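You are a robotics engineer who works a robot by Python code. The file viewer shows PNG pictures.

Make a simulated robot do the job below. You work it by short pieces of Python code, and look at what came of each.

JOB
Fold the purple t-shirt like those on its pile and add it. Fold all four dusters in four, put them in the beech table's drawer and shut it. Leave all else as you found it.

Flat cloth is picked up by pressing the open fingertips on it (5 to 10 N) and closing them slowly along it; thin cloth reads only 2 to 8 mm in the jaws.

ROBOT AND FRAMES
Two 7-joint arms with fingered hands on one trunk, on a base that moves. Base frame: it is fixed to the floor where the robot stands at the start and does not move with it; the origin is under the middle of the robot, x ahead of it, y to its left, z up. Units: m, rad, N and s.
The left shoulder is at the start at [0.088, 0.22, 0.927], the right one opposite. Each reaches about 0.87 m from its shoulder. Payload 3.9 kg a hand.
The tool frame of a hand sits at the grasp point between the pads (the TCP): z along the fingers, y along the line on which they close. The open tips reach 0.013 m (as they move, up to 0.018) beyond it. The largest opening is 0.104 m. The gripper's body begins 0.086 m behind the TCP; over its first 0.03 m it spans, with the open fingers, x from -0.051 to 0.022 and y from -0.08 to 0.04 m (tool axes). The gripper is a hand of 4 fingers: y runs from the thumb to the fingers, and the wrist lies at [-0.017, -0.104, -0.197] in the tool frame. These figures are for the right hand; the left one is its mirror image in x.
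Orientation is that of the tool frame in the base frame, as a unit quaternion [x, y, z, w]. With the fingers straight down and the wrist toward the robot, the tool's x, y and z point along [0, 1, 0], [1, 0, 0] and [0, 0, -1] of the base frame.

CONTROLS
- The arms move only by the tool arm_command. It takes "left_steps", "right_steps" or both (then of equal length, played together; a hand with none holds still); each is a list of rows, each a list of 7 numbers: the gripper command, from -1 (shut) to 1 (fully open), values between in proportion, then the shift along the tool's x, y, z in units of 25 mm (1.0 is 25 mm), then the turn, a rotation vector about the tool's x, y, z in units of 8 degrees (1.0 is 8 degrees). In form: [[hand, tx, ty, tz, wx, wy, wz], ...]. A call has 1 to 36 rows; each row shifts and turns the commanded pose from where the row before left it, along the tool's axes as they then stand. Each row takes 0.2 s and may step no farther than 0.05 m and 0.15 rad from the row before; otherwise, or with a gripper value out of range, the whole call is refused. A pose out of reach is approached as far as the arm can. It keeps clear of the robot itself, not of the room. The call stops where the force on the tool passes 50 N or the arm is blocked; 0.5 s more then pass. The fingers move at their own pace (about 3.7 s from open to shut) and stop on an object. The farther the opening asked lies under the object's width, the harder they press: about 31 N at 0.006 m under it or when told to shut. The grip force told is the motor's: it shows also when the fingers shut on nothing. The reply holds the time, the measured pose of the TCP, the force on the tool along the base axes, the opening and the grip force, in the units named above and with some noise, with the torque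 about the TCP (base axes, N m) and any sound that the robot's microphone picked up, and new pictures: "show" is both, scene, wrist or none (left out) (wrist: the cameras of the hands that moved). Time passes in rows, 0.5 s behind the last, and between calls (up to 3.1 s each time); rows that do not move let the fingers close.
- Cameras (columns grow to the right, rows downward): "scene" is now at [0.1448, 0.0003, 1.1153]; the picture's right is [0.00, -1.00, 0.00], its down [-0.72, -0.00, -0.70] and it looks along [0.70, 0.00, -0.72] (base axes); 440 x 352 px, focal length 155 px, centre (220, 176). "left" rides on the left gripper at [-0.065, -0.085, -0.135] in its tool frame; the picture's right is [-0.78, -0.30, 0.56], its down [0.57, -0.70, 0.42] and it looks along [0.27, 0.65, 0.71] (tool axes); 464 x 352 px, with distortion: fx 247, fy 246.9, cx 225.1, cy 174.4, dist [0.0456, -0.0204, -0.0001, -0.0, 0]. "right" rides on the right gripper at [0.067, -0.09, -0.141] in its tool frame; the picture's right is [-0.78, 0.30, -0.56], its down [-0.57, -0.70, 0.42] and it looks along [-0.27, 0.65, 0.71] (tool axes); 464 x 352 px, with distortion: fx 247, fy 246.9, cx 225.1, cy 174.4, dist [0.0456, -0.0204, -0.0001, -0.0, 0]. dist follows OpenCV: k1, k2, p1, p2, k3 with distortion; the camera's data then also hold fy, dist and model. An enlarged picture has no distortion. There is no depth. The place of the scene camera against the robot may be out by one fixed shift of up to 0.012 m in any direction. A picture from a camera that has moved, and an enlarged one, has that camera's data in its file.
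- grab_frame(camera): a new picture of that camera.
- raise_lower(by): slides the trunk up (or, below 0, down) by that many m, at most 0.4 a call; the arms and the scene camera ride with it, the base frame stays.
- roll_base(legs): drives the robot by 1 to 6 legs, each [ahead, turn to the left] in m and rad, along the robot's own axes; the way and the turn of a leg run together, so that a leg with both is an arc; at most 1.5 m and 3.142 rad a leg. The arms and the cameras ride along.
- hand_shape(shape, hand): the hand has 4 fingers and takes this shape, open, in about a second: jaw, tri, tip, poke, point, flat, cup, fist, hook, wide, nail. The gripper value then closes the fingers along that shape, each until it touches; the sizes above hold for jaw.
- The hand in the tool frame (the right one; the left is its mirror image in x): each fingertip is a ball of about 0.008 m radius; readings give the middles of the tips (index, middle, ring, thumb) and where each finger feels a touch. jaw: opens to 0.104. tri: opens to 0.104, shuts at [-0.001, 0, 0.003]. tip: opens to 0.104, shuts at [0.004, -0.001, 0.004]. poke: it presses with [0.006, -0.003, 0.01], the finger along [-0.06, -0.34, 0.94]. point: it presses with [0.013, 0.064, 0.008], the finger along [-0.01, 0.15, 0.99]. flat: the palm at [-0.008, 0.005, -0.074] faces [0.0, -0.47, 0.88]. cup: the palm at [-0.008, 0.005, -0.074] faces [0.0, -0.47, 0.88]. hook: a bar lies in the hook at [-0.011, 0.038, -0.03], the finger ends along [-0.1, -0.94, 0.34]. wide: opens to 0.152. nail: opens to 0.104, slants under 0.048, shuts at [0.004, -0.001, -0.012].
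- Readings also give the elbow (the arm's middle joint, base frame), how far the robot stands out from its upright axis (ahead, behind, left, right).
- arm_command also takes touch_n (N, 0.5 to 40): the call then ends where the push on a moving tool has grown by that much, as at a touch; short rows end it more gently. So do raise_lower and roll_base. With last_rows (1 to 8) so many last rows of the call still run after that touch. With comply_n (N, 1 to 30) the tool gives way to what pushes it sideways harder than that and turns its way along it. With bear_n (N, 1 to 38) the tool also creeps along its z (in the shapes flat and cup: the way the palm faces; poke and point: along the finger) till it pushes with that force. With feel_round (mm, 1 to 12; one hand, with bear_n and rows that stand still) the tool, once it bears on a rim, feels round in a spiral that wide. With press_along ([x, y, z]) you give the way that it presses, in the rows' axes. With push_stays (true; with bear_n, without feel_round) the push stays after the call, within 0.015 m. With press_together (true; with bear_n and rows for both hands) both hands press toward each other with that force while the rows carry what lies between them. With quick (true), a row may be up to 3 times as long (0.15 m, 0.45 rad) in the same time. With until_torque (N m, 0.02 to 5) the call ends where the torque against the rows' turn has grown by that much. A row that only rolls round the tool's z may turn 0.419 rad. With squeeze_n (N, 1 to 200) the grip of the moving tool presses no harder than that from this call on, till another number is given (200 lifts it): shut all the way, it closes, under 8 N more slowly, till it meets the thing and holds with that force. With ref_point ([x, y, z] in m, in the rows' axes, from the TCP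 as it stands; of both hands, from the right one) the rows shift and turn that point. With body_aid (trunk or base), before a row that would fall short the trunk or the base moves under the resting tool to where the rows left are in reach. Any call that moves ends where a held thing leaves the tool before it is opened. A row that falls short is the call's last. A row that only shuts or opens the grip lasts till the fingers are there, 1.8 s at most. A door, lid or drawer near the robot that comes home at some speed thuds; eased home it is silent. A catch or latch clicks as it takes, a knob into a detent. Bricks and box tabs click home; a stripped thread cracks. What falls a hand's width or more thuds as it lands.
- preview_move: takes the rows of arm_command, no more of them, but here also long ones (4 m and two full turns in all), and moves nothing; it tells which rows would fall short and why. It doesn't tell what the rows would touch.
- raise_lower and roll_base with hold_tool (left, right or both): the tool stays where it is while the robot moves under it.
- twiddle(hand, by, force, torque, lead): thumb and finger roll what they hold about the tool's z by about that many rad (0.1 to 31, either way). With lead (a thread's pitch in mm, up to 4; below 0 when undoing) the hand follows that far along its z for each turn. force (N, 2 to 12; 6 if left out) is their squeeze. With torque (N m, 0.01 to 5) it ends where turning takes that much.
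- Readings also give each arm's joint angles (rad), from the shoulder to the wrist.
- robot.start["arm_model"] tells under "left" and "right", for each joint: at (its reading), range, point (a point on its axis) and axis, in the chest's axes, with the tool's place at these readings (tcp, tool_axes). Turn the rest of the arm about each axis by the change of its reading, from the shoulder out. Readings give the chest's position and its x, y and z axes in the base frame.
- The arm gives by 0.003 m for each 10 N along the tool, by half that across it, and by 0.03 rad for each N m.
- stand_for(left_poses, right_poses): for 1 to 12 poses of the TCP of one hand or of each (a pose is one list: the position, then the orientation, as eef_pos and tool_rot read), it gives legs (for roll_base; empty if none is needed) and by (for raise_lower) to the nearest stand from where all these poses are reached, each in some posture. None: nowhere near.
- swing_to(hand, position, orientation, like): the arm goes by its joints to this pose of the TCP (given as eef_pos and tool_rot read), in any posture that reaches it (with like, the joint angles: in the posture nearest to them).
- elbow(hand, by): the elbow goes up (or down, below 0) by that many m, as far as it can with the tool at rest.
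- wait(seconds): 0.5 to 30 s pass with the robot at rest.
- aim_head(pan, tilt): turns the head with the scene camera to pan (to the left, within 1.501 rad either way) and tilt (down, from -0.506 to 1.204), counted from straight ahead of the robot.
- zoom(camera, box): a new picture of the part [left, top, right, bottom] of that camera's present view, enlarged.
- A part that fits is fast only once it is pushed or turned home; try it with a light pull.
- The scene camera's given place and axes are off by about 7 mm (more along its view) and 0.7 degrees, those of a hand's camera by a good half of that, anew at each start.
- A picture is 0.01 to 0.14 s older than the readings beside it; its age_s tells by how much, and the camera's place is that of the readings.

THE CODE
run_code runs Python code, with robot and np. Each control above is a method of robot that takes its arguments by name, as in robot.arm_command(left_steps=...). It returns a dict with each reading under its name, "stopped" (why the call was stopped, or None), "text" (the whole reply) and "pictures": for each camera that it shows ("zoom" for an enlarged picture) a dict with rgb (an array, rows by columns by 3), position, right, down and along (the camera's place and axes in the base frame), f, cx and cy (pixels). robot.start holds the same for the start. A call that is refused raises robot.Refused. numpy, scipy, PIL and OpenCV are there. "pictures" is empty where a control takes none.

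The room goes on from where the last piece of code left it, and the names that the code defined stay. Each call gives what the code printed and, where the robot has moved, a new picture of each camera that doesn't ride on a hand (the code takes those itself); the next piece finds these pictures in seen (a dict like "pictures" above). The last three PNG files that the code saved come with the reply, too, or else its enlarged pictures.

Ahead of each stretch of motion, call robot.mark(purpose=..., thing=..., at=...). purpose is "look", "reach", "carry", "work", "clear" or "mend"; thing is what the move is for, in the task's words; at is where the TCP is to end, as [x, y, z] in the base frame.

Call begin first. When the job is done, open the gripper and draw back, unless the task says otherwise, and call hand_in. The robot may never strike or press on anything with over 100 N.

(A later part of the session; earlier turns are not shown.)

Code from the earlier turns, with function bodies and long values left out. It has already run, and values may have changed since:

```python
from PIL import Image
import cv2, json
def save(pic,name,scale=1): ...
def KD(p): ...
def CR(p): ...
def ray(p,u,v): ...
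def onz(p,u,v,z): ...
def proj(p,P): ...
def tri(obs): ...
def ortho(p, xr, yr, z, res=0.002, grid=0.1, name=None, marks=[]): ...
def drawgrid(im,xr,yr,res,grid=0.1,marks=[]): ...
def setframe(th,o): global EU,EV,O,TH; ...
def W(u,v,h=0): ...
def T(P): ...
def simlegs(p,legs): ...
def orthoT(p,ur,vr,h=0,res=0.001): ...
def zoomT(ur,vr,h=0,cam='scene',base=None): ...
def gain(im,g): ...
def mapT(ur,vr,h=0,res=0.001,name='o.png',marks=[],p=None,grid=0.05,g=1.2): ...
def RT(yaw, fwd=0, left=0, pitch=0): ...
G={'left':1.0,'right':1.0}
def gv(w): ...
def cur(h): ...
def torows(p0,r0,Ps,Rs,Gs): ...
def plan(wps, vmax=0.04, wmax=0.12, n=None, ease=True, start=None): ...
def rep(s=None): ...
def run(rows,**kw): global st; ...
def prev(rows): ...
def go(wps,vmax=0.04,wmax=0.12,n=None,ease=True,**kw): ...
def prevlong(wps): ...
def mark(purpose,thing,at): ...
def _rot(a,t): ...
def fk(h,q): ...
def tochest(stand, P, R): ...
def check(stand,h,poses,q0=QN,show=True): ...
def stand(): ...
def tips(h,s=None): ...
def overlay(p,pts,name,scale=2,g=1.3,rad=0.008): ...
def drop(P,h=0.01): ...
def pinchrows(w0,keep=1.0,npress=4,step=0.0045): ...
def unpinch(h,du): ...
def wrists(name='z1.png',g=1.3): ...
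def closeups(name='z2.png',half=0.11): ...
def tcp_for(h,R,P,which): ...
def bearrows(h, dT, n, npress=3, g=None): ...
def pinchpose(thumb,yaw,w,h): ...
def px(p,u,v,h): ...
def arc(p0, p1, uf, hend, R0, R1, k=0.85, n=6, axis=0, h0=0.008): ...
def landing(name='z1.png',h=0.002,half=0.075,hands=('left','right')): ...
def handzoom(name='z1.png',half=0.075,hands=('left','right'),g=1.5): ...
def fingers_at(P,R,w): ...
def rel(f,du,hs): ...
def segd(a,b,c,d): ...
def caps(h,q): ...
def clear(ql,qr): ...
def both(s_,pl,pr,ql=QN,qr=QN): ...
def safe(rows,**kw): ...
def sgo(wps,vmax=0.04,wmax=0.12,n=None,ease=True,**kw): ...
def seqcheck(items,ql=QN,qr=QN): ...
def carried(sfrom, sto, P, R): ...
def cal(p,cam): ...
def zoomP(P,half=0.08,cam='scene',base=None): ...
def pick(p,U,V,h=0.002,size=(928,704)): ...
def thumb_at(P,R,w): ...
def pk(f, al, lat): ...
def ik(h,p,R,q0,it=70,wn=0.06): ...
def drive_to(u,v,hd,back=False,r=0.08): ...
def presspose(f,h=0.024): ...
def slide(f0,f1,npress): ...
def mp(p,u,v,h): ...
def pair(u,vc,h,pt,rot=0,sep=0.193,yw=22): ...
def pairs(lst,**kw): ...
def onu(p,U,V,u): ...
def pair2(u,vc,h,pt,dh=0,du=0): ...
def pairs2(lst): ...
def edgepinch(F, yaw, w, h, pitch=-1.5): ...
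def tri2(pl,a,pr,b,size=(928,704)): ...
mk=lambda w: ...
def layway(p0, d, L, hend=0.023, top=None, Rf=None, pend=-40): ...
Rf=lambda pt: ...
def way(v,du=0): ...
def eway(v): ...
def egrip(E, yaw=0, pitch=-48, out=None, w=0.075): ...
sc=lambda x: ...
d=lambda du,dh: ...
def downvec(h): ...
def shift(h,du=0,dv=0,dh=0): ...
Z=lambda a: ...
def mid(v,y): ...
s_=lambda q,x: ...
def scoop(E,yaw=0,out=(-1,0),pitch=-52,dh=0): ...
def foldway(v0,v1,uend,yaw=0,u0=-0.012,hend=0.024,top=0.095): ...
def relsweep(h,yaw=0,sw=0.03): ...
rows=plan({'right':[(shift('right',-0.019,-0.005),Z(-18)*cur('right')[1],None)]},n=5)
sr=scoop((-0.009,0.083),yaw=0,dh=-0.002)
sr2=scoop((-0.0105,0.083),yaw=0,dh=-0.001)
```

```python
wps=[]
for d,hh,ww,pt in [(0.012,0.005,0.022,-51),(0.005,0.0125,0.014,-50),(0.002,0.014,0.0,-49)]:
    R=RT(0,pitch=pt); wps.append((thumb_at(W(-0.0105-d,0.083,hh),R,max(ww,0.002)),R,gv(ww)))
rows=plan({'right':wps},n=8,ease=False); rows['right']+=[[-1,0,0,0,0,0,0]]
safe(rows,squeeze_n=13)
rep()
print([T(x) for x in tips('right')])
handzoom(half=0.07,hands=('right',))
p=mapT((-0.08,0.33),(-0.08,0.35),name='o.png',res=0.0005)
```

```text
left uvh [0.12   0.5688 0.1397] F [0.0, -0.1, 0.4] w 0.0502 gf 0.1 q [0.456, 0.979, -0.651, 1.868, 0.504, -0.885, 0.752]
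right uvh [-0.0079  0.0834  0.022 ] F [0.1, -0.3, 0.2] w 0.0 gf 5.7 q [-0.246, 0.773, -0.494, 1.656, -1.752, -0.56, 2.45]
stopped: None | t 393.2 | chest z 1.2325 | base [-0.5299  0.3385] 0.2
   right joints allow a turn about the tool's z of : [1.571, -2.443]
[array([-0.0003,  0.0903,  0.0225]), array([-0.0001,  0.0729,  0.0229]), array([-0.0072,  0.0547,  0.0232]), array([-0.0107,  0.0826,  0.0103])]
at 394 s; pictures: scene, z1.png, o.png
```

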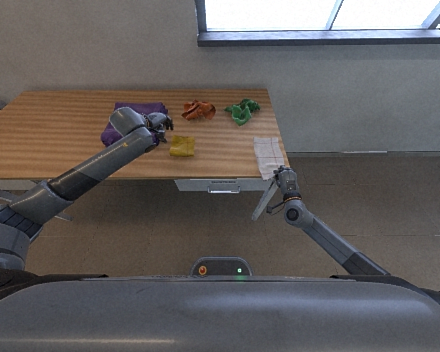

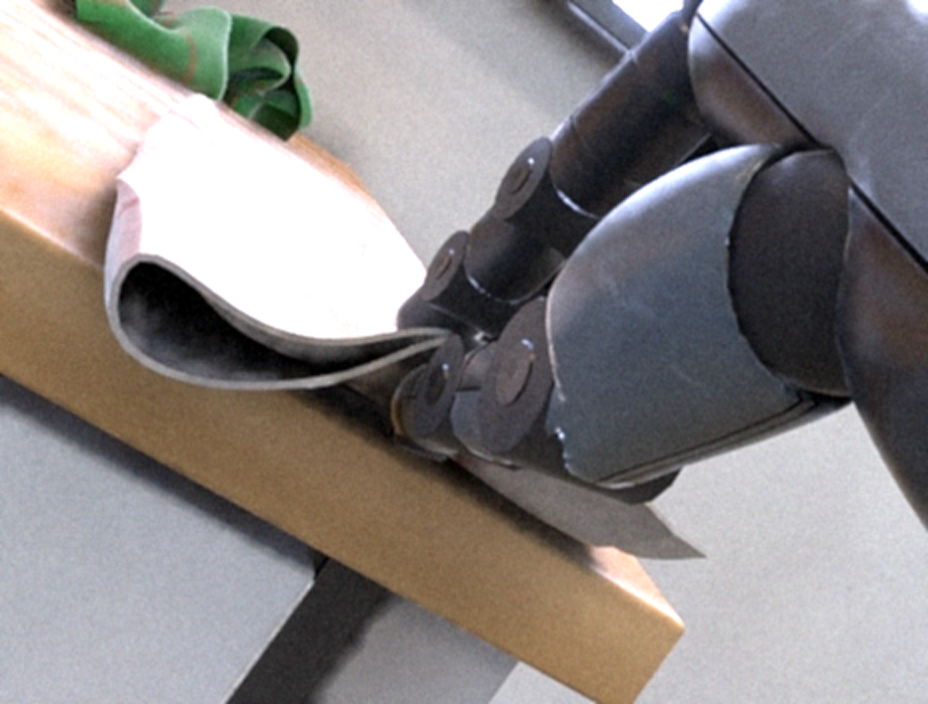

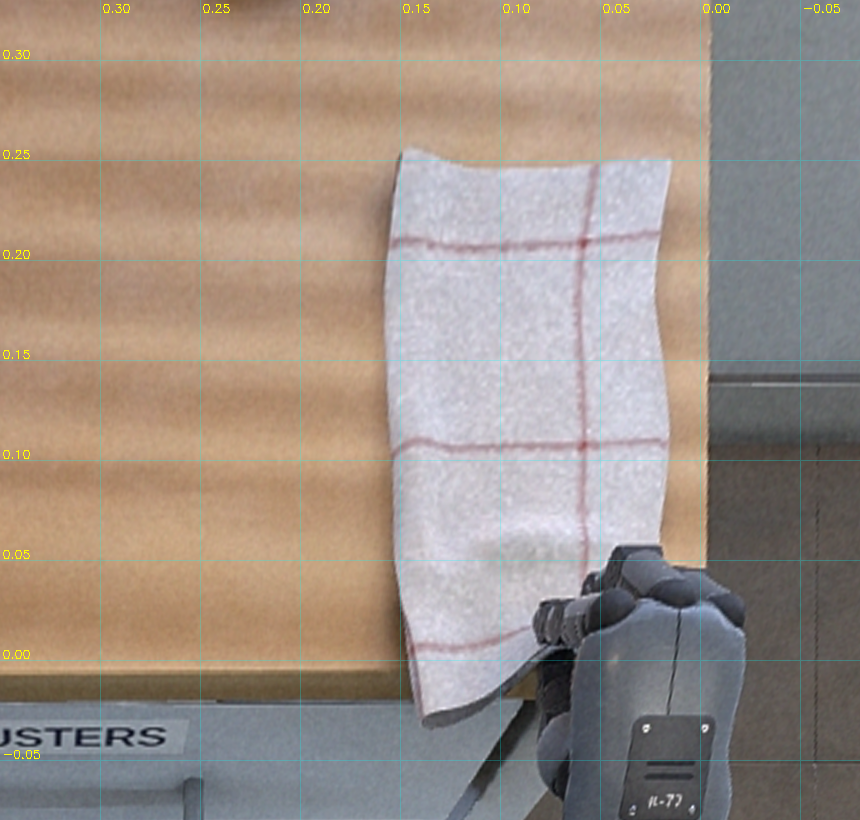

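```python
wr=foldway(0.083,0.083,0.208,0,u0=-0.008,hend=0.027)
mark('work','white duster',wr[-1][0])
sgo({'right':wr},vmax=0.018,squeeze_n=13)
rep()
handzoom(half=0.11,hands=('right',),g=1.1)
p=mapT((-0.02,0.33),(-0.08,0.35),name='o.png',res=0.0005)
```

```text
left uvh [0.12   0.5689 0.1397] F [0.0, 0.1, 0.2] w 0.0502 gf 0.1 q [0.456, 0.979, -0.651, 1.869, 0.506, -0.885, 0.752]
right uvh [0.208  0.0819 0.028 ] F [-0.4, -0.4, -0.1] w 0.0 gf 12.8 q [0.953, 0.613, -0.984, 0.913, 0.946, -0.918, 0.515]
stopped: None | t 397.6 | chest z 1.2322 | base [-0.5299  0.3385] 0.2
   right joints allow a turn about the tool's z of : [0.873, -0.349]
at 398 s; pictures: scene, z1.png, o.png
```

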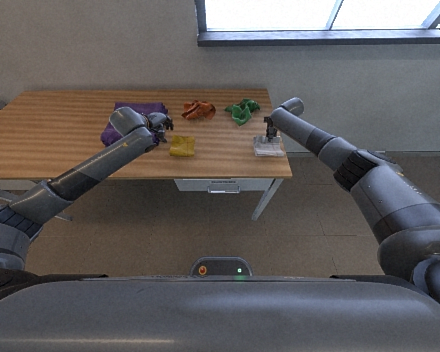

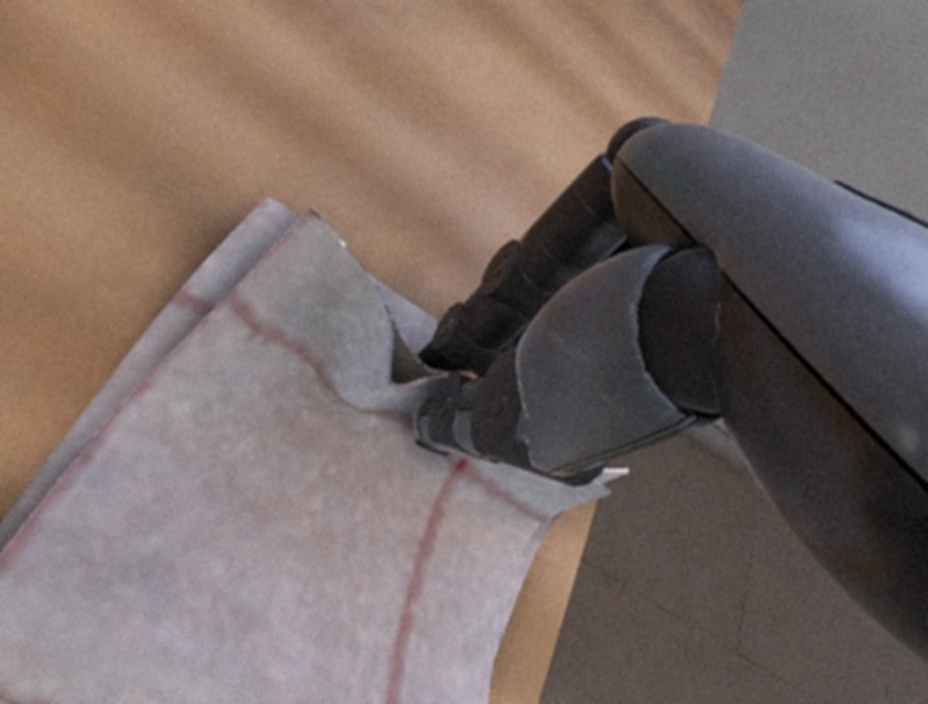

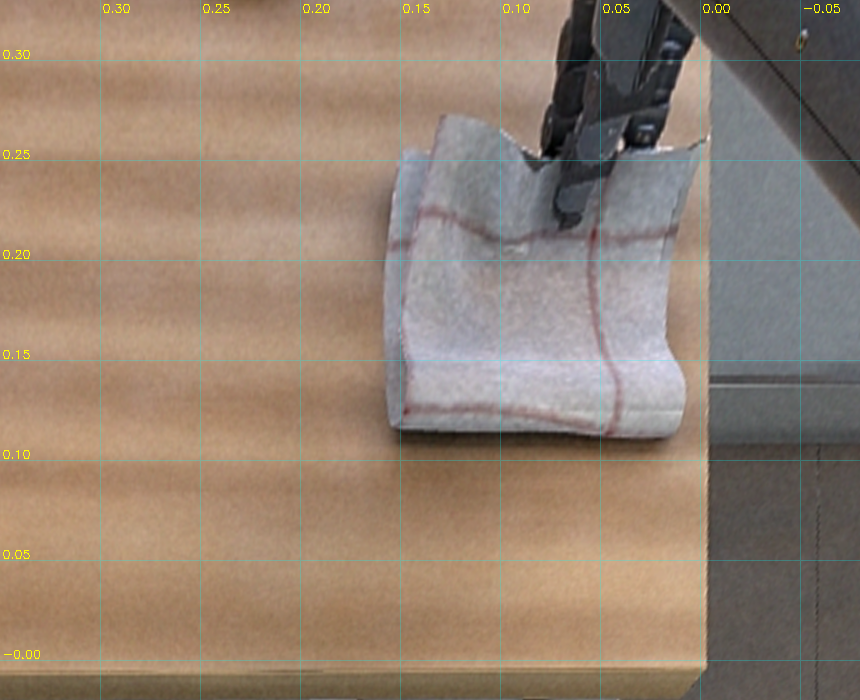

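```python
mark('clear','white duster',W(0.2,0.06,0.13))
wr=relsweep('right',sw=0.028)+[(W(0.2,0.06,0.13),RT(5,pitch=-15),gv(0.055))]
sgo({'right':wr},vmax=0.02)
rep()
p=mapT((0.05,0.65),(-0.03,0.68),name='o.png',res=0.0007)
pg=zoomP(W(0.45,0.2,0.03),0.15); po=zoomP(W(0.47,0.48,0.03),0.15)
Image.fromarray(np.hstack([cv2.resize(overlay(q,[],None,g=1.5),(880,704)) for q in (po,pg)])).save('z2.png')
wrists()
```

```text
left uvh [0.12   0.5688 0.1397] F [-0.2, 0.0, 0.0] w 0.0502 gf 0.0 q [0.454, 0.979, -0.653, 1.868, 0.504, -0.883, 0.752]
right uvh [0.2006 0.061  0.1302] F [-0.2, 0.2, 0.0] w 0.0531 gf 0.1 q [0.688, 0.972, -0.855, 1.522, 0.531, -0.684, 0.838]
stopped: None | t 400.9 | chest z 1.2331 | base [-0.5299  0.3385] 0.2
   right joints allow a turn about the tool's z of : [2.094, -0.349]
at 401 s; pictures: scene, o.png, z2.png, z1.png
```

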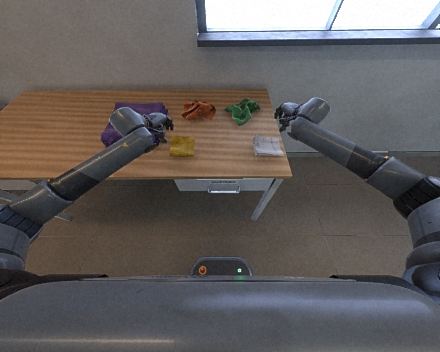

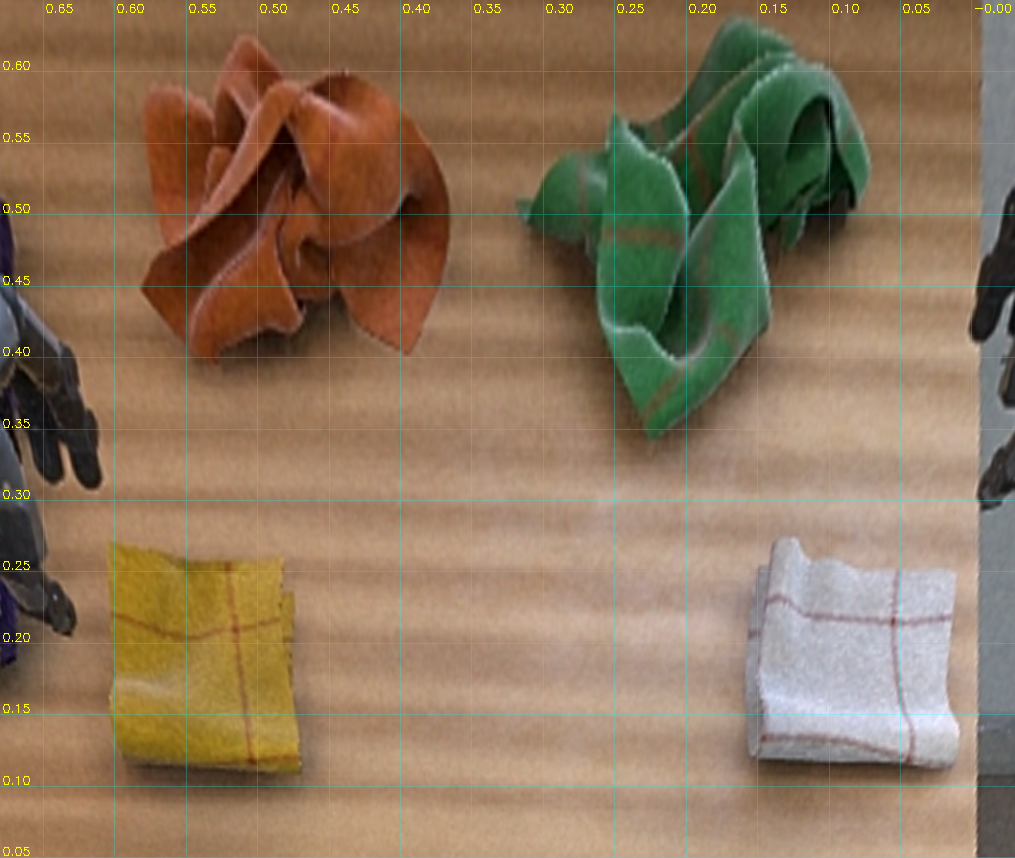

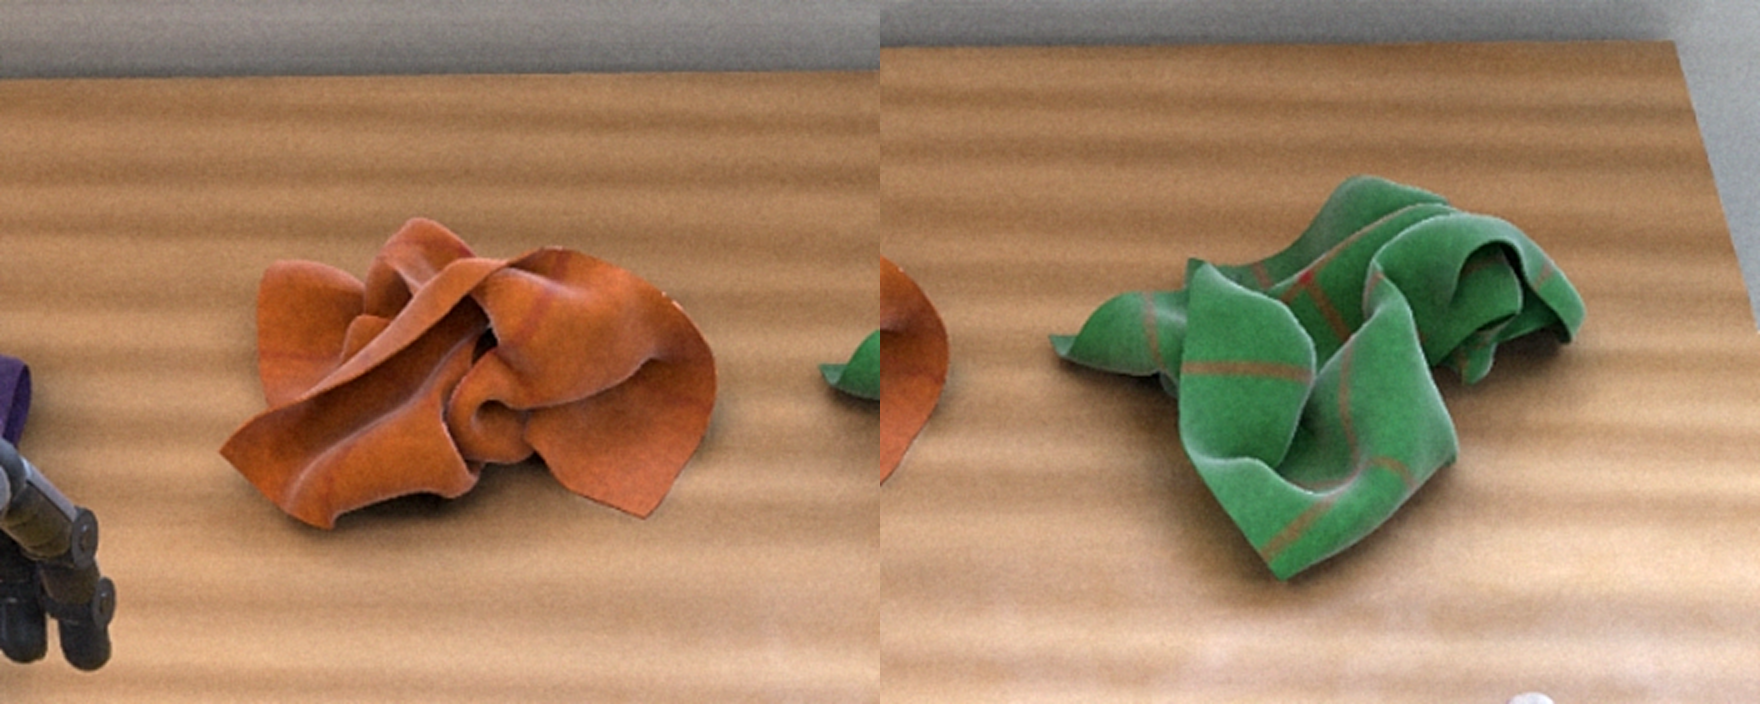

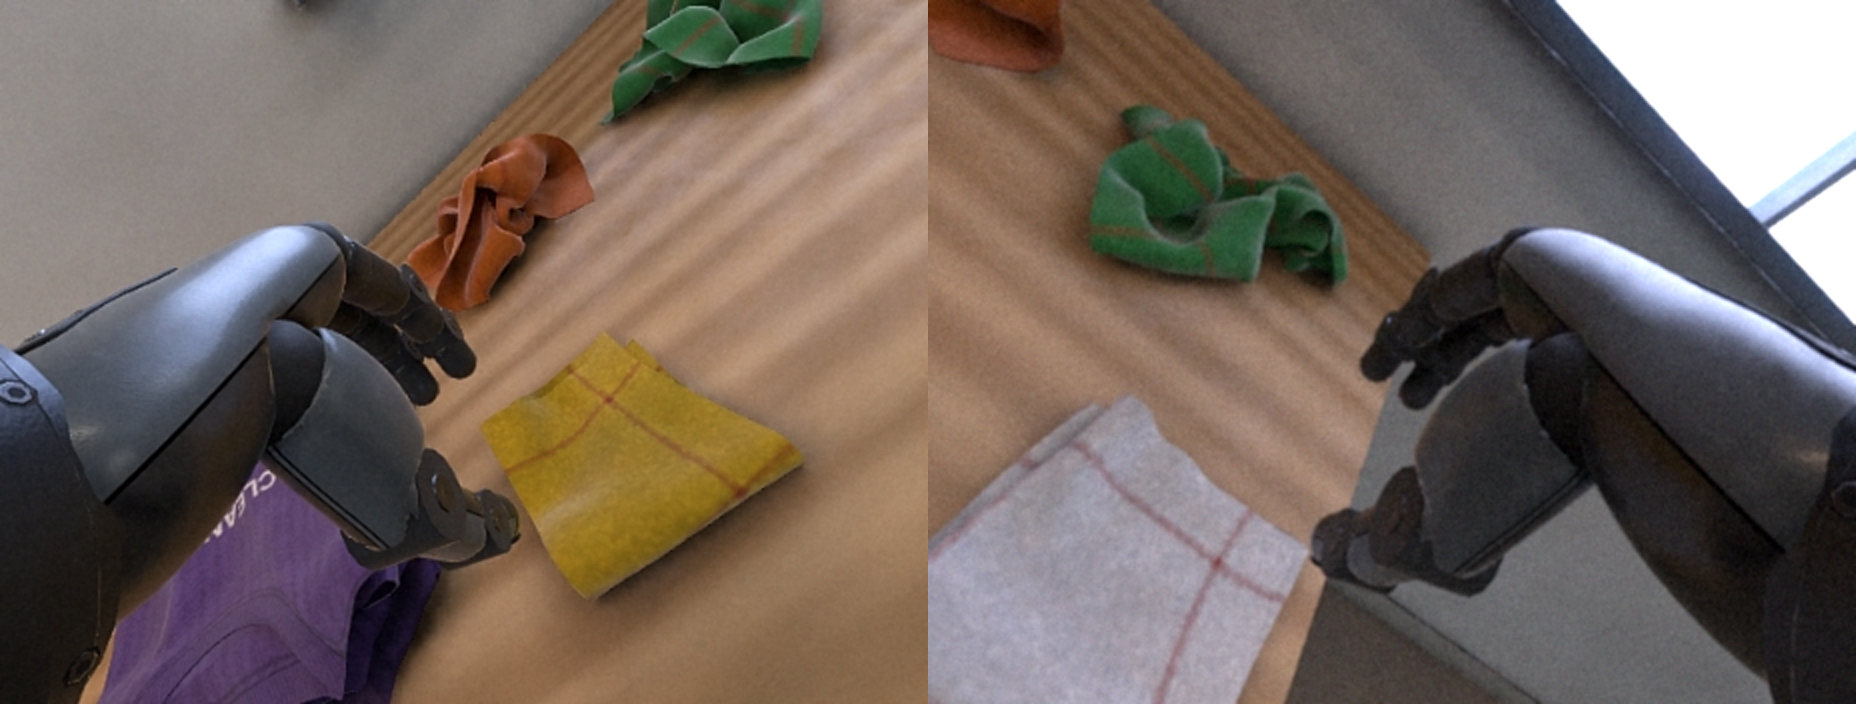

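```python
po1=zoomP(W(0.47,0.48,0.03),0.125); pg1=zoomP(W(0.45,0.2,0.03),0.14)
mark('reach','orange duster',W(0.42,0.56,0.05))
st=robot.roll_base(legs=[[0.2,0.0]])
rep()
po2=zoomP(W(0.47,0.48,0.03),0.125); pg2=zoomP(W(0.45,0.2,0.03),0.14)
def side(ps_,name,size=(880,704),g=1.5):
    Image.fromarray(np.hstack([cv2.resize(overlay(q,[],None,g=g),size,interpolation=cv2.INTER_CUBIC) for q in ps_])).save(name)
side([po1,po2],'z2.png')
pl_=zoomP(W(0.47,0.49,0.03),0.11,cam='left')
side([pl_],'z1.png',size=(928,704))
```

```text
left uvh [0.3225 0.5677 0.1387] F [-0.1, 0.1, -0.1] w 0.0502 gf 0.0 q [0.454, 0.979, -0.653, 1.868, 0.504, -0.883, 0.752]
right uvh [0.4019 0.0594 0.1288] F [0.0, -0.2, -0.1] w 0.0531 gf 0.1 q [0.688, 0.974, -0.857, 1.522, 0.534, -0.686, 0.838]
stopped: None | t 402.9 | chest z 1.2328 | base [-0.3306  0.3382] -0.1
at 403 s; pictures: scene, z2.png, z1.png
```

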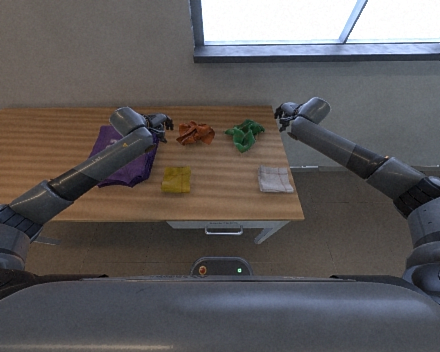

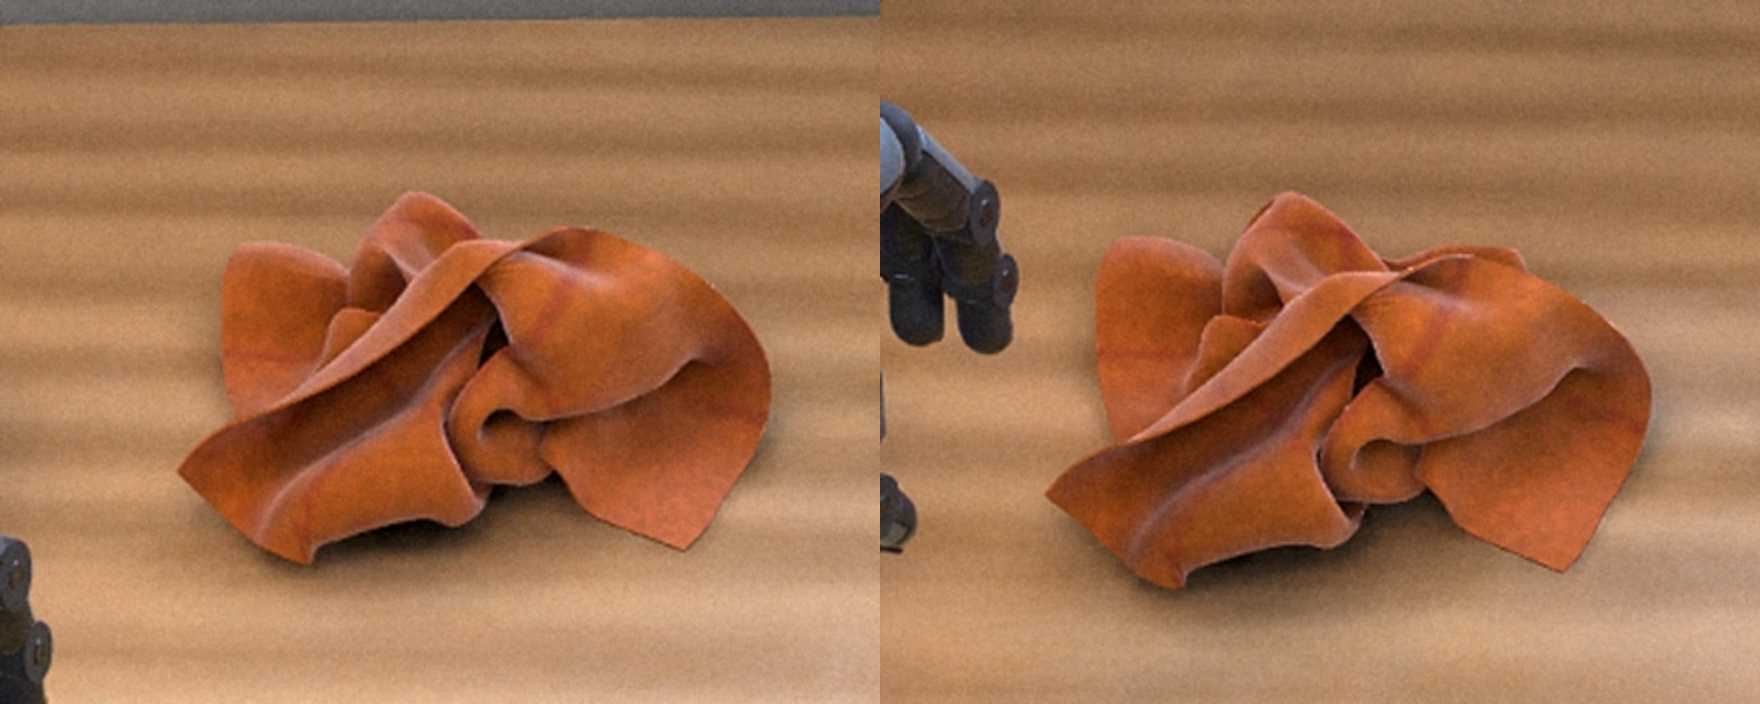

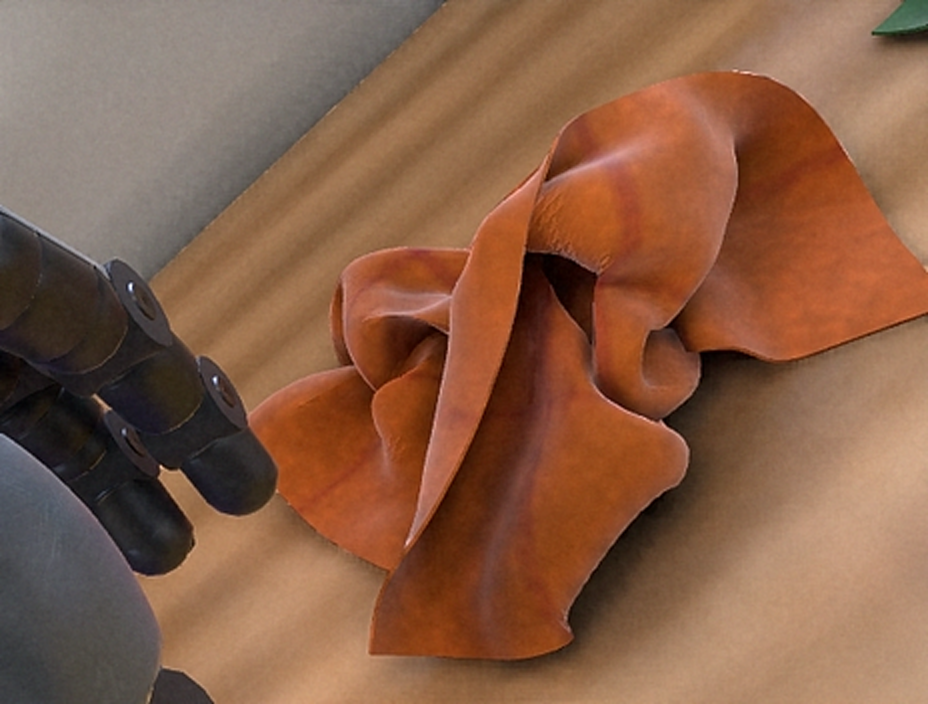

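```python
def ob(q,x,size): return (q,x[0]*q['rgb'].shape[1]/size[0],x[1]*q['rgb'].shape[0]/size[1])
S8=(880,704); S9=(928,704)
def t3(*o):
    X,e=tri([ob(*x) for x in o]); return T(X),e
pts=[]
for nm,a,b,c in [('A',(178,468),(166,493),(370,654)),('flip',(250,415),(255,440),(408,547)),('ridge',(482,278),(470,312),(525,255)),('top',(585,230),(585,258),(572,122)),('loop',(700,278),(705,302),(740,71)),('lineB',(768,418),(768,420),(842,150)),('B',(685,549),(682,571),None),('foot',(308,565),(298,588),(570,645)),('foot2',(462,525),(450,547),(688,465))]:
    o=[(po1,a,S8),(po2,b,S8)]
    r1=t3(*o); r2=t3(*(o+[(pl_,c,S9)])) if c else r1
    print(nm,r1,r2); pts.append(r2[0])
pts=np.array(pts[:7]); print(np.linalg.norm(np.diff(pts,axis=0),axis=1),np.linalg.norm(np.diff(pts,axis=0),axis=1).sum())
```

```text
A (array([0.3979, 0.5668, 0.0371]), [0.0003, 0.0003]) (array([0.402 , 0.5701, 0.0325]), [0.0021, 0.0019, 0.0038])
flip (array([0.4166, 0.5405, 0.0438]), [0.0028, 0.0028]) (array([0.422 , 0.5443, 0.0368]), [0.0034, 0.0045, 0.0055])
ridge (array([0.4229, 0.4586, 0.0916]), [0.0005, 0.0005]) (array([0.4619, 0.4667, 0.0585]), [0.0073, 0.0003, 0.0075])
top (array([0.448 , 0.4243, 0.0927]), [0.0009, 0.0009]) (array([0.4861, 0.4294, 0.0627]), [0.0058, 0.0012, 0.0053])
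loop (array([0.4443, 0.3859, 0.0779]), [0.0012, 0.0012]) (array([0.4702, 0.3884, 0.0531]), [0.0071, 0.0029, 0.0095])
lineB (array([0.454 , 0.3656, 0.0174]), [0.0, 0.0]) (array([ 0.4736,  0.3674, -0.0028]), [0.0054, 0.0019, 0.0072])
B (array([0.3809, 0.3934, 0.0172]), [0.0002, 0.0002]) (array([0.3809, 0.3934, 0.0172]), [0.0002, 0.0002])
foot (array([0.3761, 0.5239, 0.0143]), [0.0, 0.0]) (array([0.3873, 0.5292, 0.0026]), [0.0033, 0.0016, 0.0045])
foot2 (array([0.386 , 0.471 , 0.0233]), [0.0009, 0.0009]) (array([0.4039, 0.4756, 0.0065]), [0.0033, 0.0008, 0.0026])
[0.033  0.0899 0.0447 0.045  0.0598 0.0983] 0.37063015598816196
at 403 s; pictures: none, as the robot has not moved
```

```python
side([pg1,pg2],'z2.png')
pr_=zoomP(W(0.45,0.19,0.03),0.11,cam='right'); pl2=zoomP(W(0.45,0.22,0.03),0.11,cam='left')
side([pl2,pr_],'z1.png',size=(928,704))
p=mapT((-0.05,0.65),(-0.03,1.0),name='o.png',res=0.001)
```

```text
at 403 s; pictures: z2.png, z1.png, o.png
```

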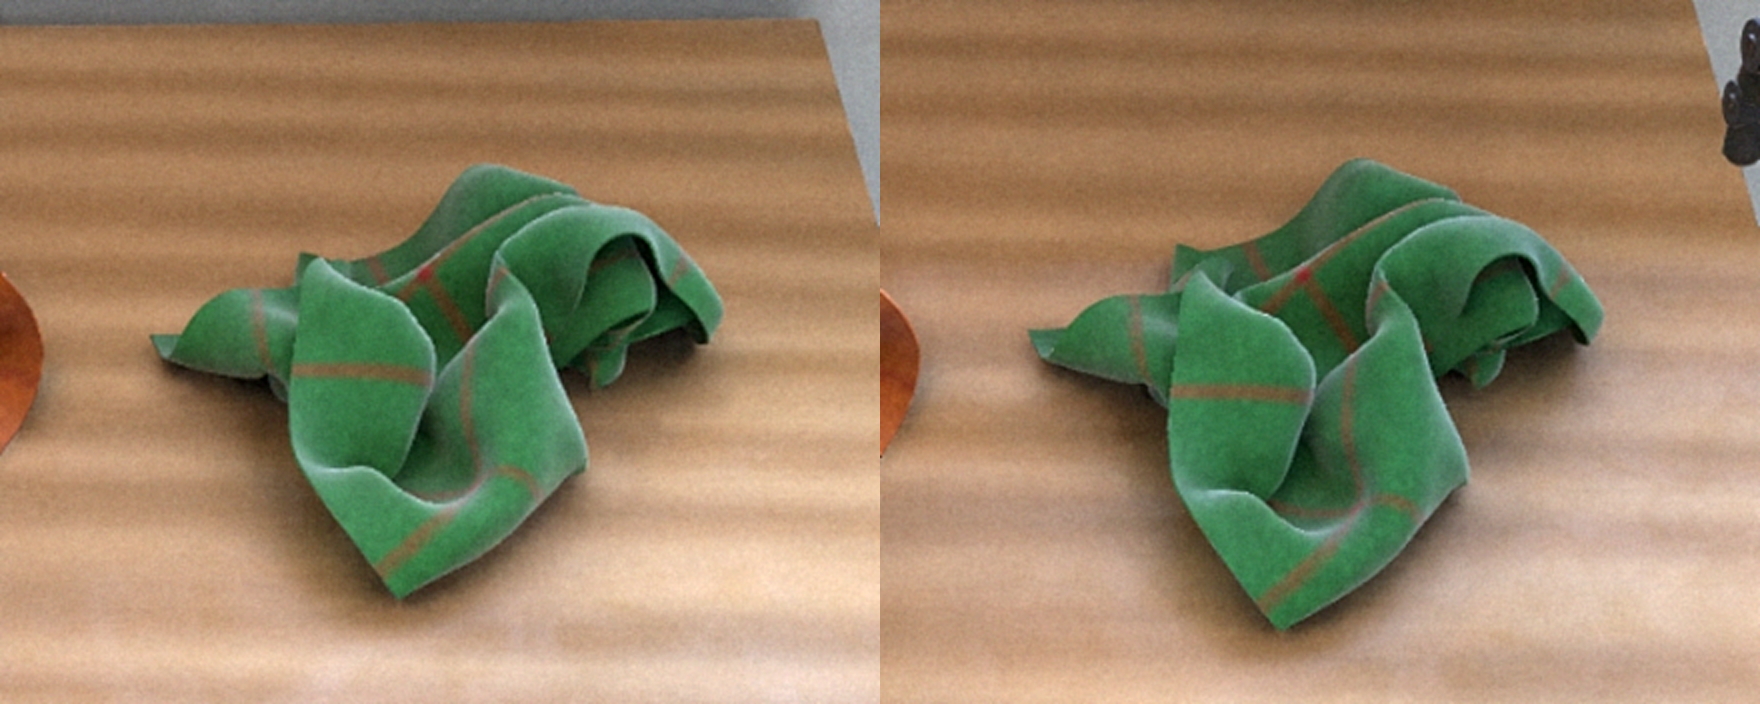

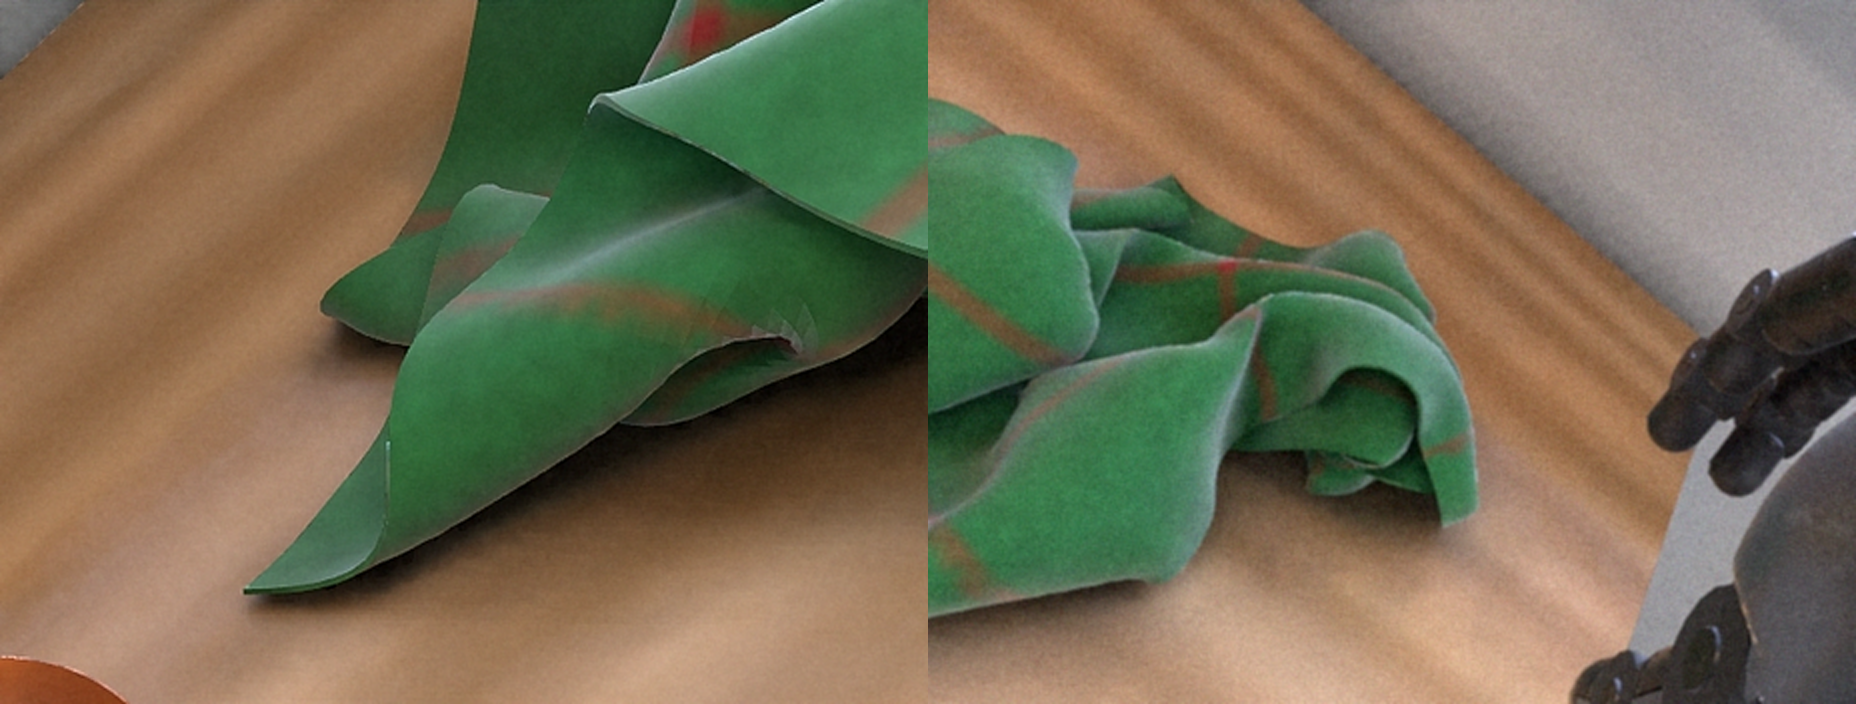

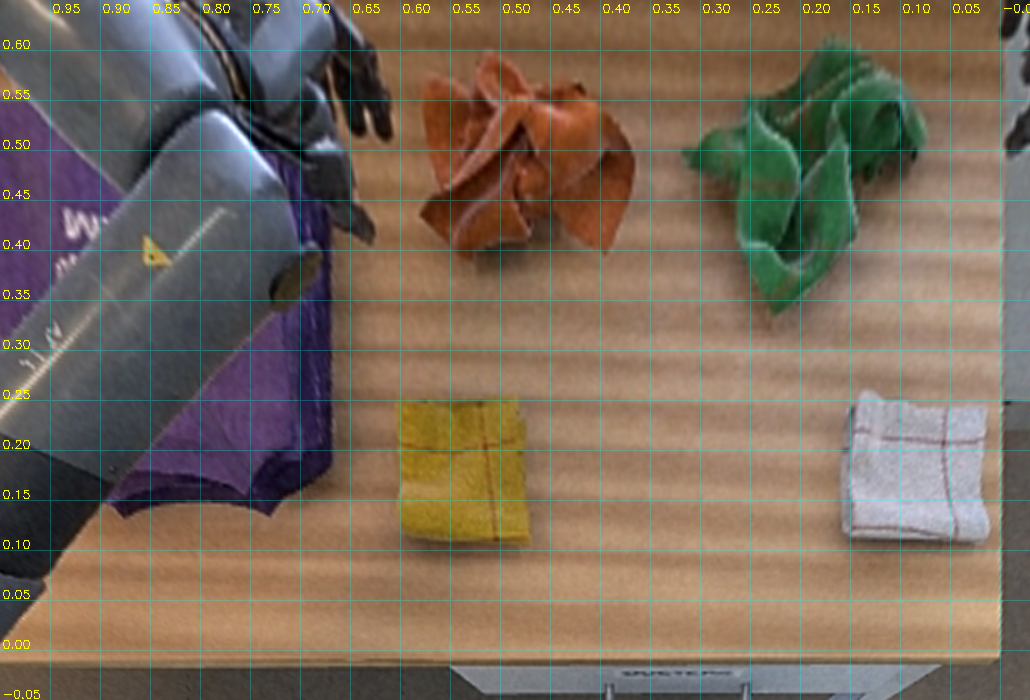

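```python
wy=0.056; R0=RT(0,pitch=-1.5)
Py=W(0.175,0.535,0.024)
S=(-0.3306,0.3382,-0.1,1.2328)
_=check(S,'left',[(Py,R0),(W(0.08,0.57,0.02),R0),(W(0.035,0.69,0.02),R0)],np.array(st['left_joint angles']))
r1=plan({'left':[(W(0.21,0.545,0.09),RT(-3,pitch=-4),gv(wy)),(W(0.177,0.536,0.05),R0,gv(wy)),(Py,R0,gv(wy))]},vmax=0.035)
r2=plan({'left':[(W(0.08,0.57,0.024),R0,None),(W(0.035,0.685,0.024),R0,None)]},vmax=0.018,start={'left':(Py,R0,gv(wy))})
print(prev({'left':r1['left']+r2['left']})[:300])
```

```text
l [0.18 0.53 0.02] err 0.000 q [ 0.05  0.77 -0.65  2.06  0.1  -1.12  0.93] margin 0.45 j4 elbow [ 0.11  0.41 -0.22]
   l [0.08 0.57 0.02] err 0.000 q [-0.31  0.93 -0.56  2.29 -0.02 -1.02  0.99] margin 0.22 j4 elbow [ 0.01  0.44 -0.18]
   l [0.03 0.69 0.02] err 0.000 q [-0.72  1.31 -0.22  2.27  0.05 -0.58  1.16] margin 0.24 j4 elbow [-0.03  0.49 -0.06]
every row is in reach
left fingertips at the last pose, as now bent (base frame): [[0.641, 0.342, 0.824], [0.643, 0.363, 0.824], [0.645, 0.383, 0.827], [0.575, 0.357, 0.823]]
at 403 s; pictures: scene
```

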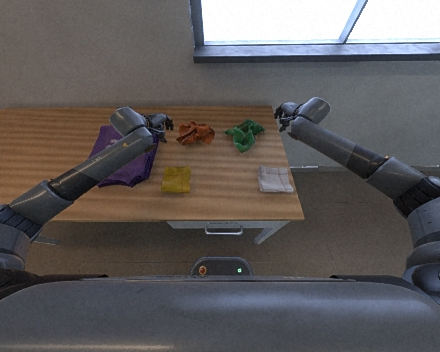

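```python
wy=0.044
Py=W(0.185,0.532,0.025)
mark('reach','yellow duster',Py)
ok=sgo({'left':[(W(0.22,0.545,0.09),RT(-3,pitch=-4),gv(wy)),(W(0.187,0.533,0.05),R0,gv(wy)),(Py,R0,gv(wy))]},vmax=0.035)
if ok:
    mark('carry','yellow duster',W(0.045,0.685,0.018))
    rows=plan({'left':[(W(0.09,0.57,0.025),R0,None),(W(0.045,0.685,0.025),R0,None)]},vmax=0.018)
    rows={'left':[[G['left'],0,0,0,0,0,0]]*4+rows['left']}
    safe(rows,bear_n=4)
rep()
handzoom(half=0.13,hands=('left',),g=1.2)
p=mapT((-0.08,0.3),(0.45,0.9),name='o.png',res=0.0006)
```

```text
left uvh [0.045  0.6823 0.0166] F [-0.4, -1.0, 4.2] w 0.0435 gf 0.0 q [-0.653, 1.337, -0.3, 2.257, 0.012, -0.602, 1.232]
right uvh [0.4003 0.0588 0.1301] F [0.3, -0.2, 0.0] w 0.0531 gf 0.1 q [0.688, 0.974, -0.857, 1.522, 0.534, -0.686, 0.836]
stopped: None | t 409.2 | chest z 1.2327 | base [-0.3307  0.3381] -0.1
   left joints allow a turn about the tool's z of : [0.698, -2.094]
at 409 s; pictures: scene, z1.png, o.png
```

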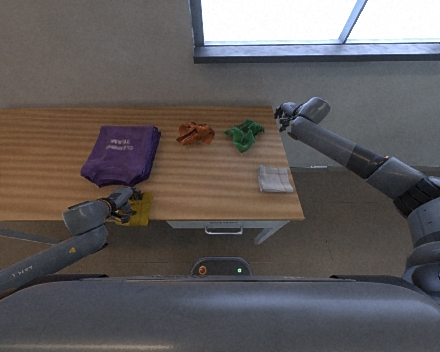

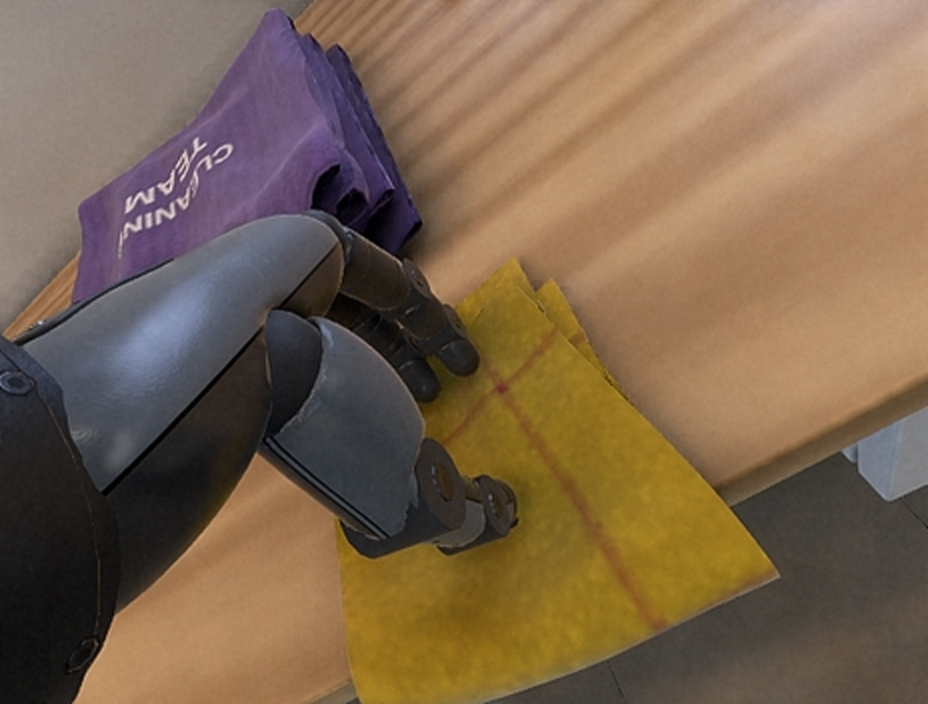

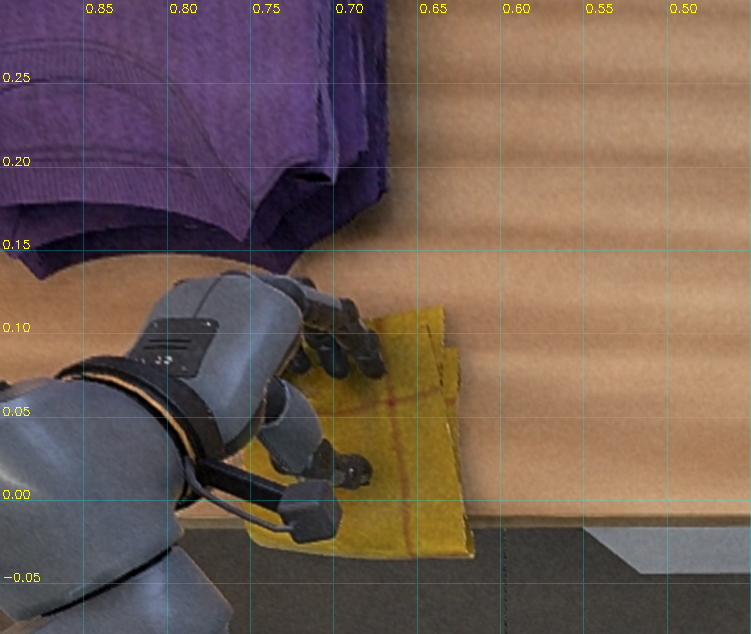

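```python
RA=RT(20,pitch=-8)
mark('reach','orange duster',W(0.41,0.552,0.022))
sgo({'left':[(shift('left',0,0,0.05),R0,None),(W(0.15,0.60,0.12),RT(5,pitch=-5),gv(0.045)),(W(0.36,0.555,0.11),RT(17,pitch=-8),gv(0.045)),(W(0.40,0.553,0.075),RA,gv(0.045))],
     'right':[(W(0.39,0.07,0.135),RT(8,pitch=-15),None),(W(0.36,0.12,0.14),RT(15,pitch=-15),None),(W(0.31,0.2,0.14),RT(25,pitch=-15),gv(0.05)),(W(0.30,0.22,0.14),RT(28,pitch=-15),gv(0.05))]},vmax=0.04)
rep()
A0=W(0.41,0.55,0.025)
pl_=zoomP(A0,0.07,cam='left'); pr_=zoomP(A0,0.07,cam='right'); ps_=zoomP(A0,0.07)
side([pl_,pr_],'z1.png',size=S9); side([ps_],'z2.png')
```

```text
left uvh [0.4    0.5549 0.0714] F [0.0, -0.1, 0.1] w 0.0438 gf 0.0 q [0.74, 0.623, -0.876, 1.314, 0.23, -1.1, 1.243]
right uvh [0.3    0.2206 0.1393] F [-0.3, -0.5, 0.1] w 0.0509 gf 0.1 q [0.637, 0.988, -0.923, 1.922, 0.531, -0.726, 0.737]
stopped: None | t 412.5 | chest z 1.2326 | base [-0.3307  0.3381] -0.1
   left joints allow a turn about the tool's z of : [1.745, -1.222]
   right joints allow a turn about the tool's z of : [1.92, -0.524]
at 413 s; pictures: scene, z1.png, z2.png
```

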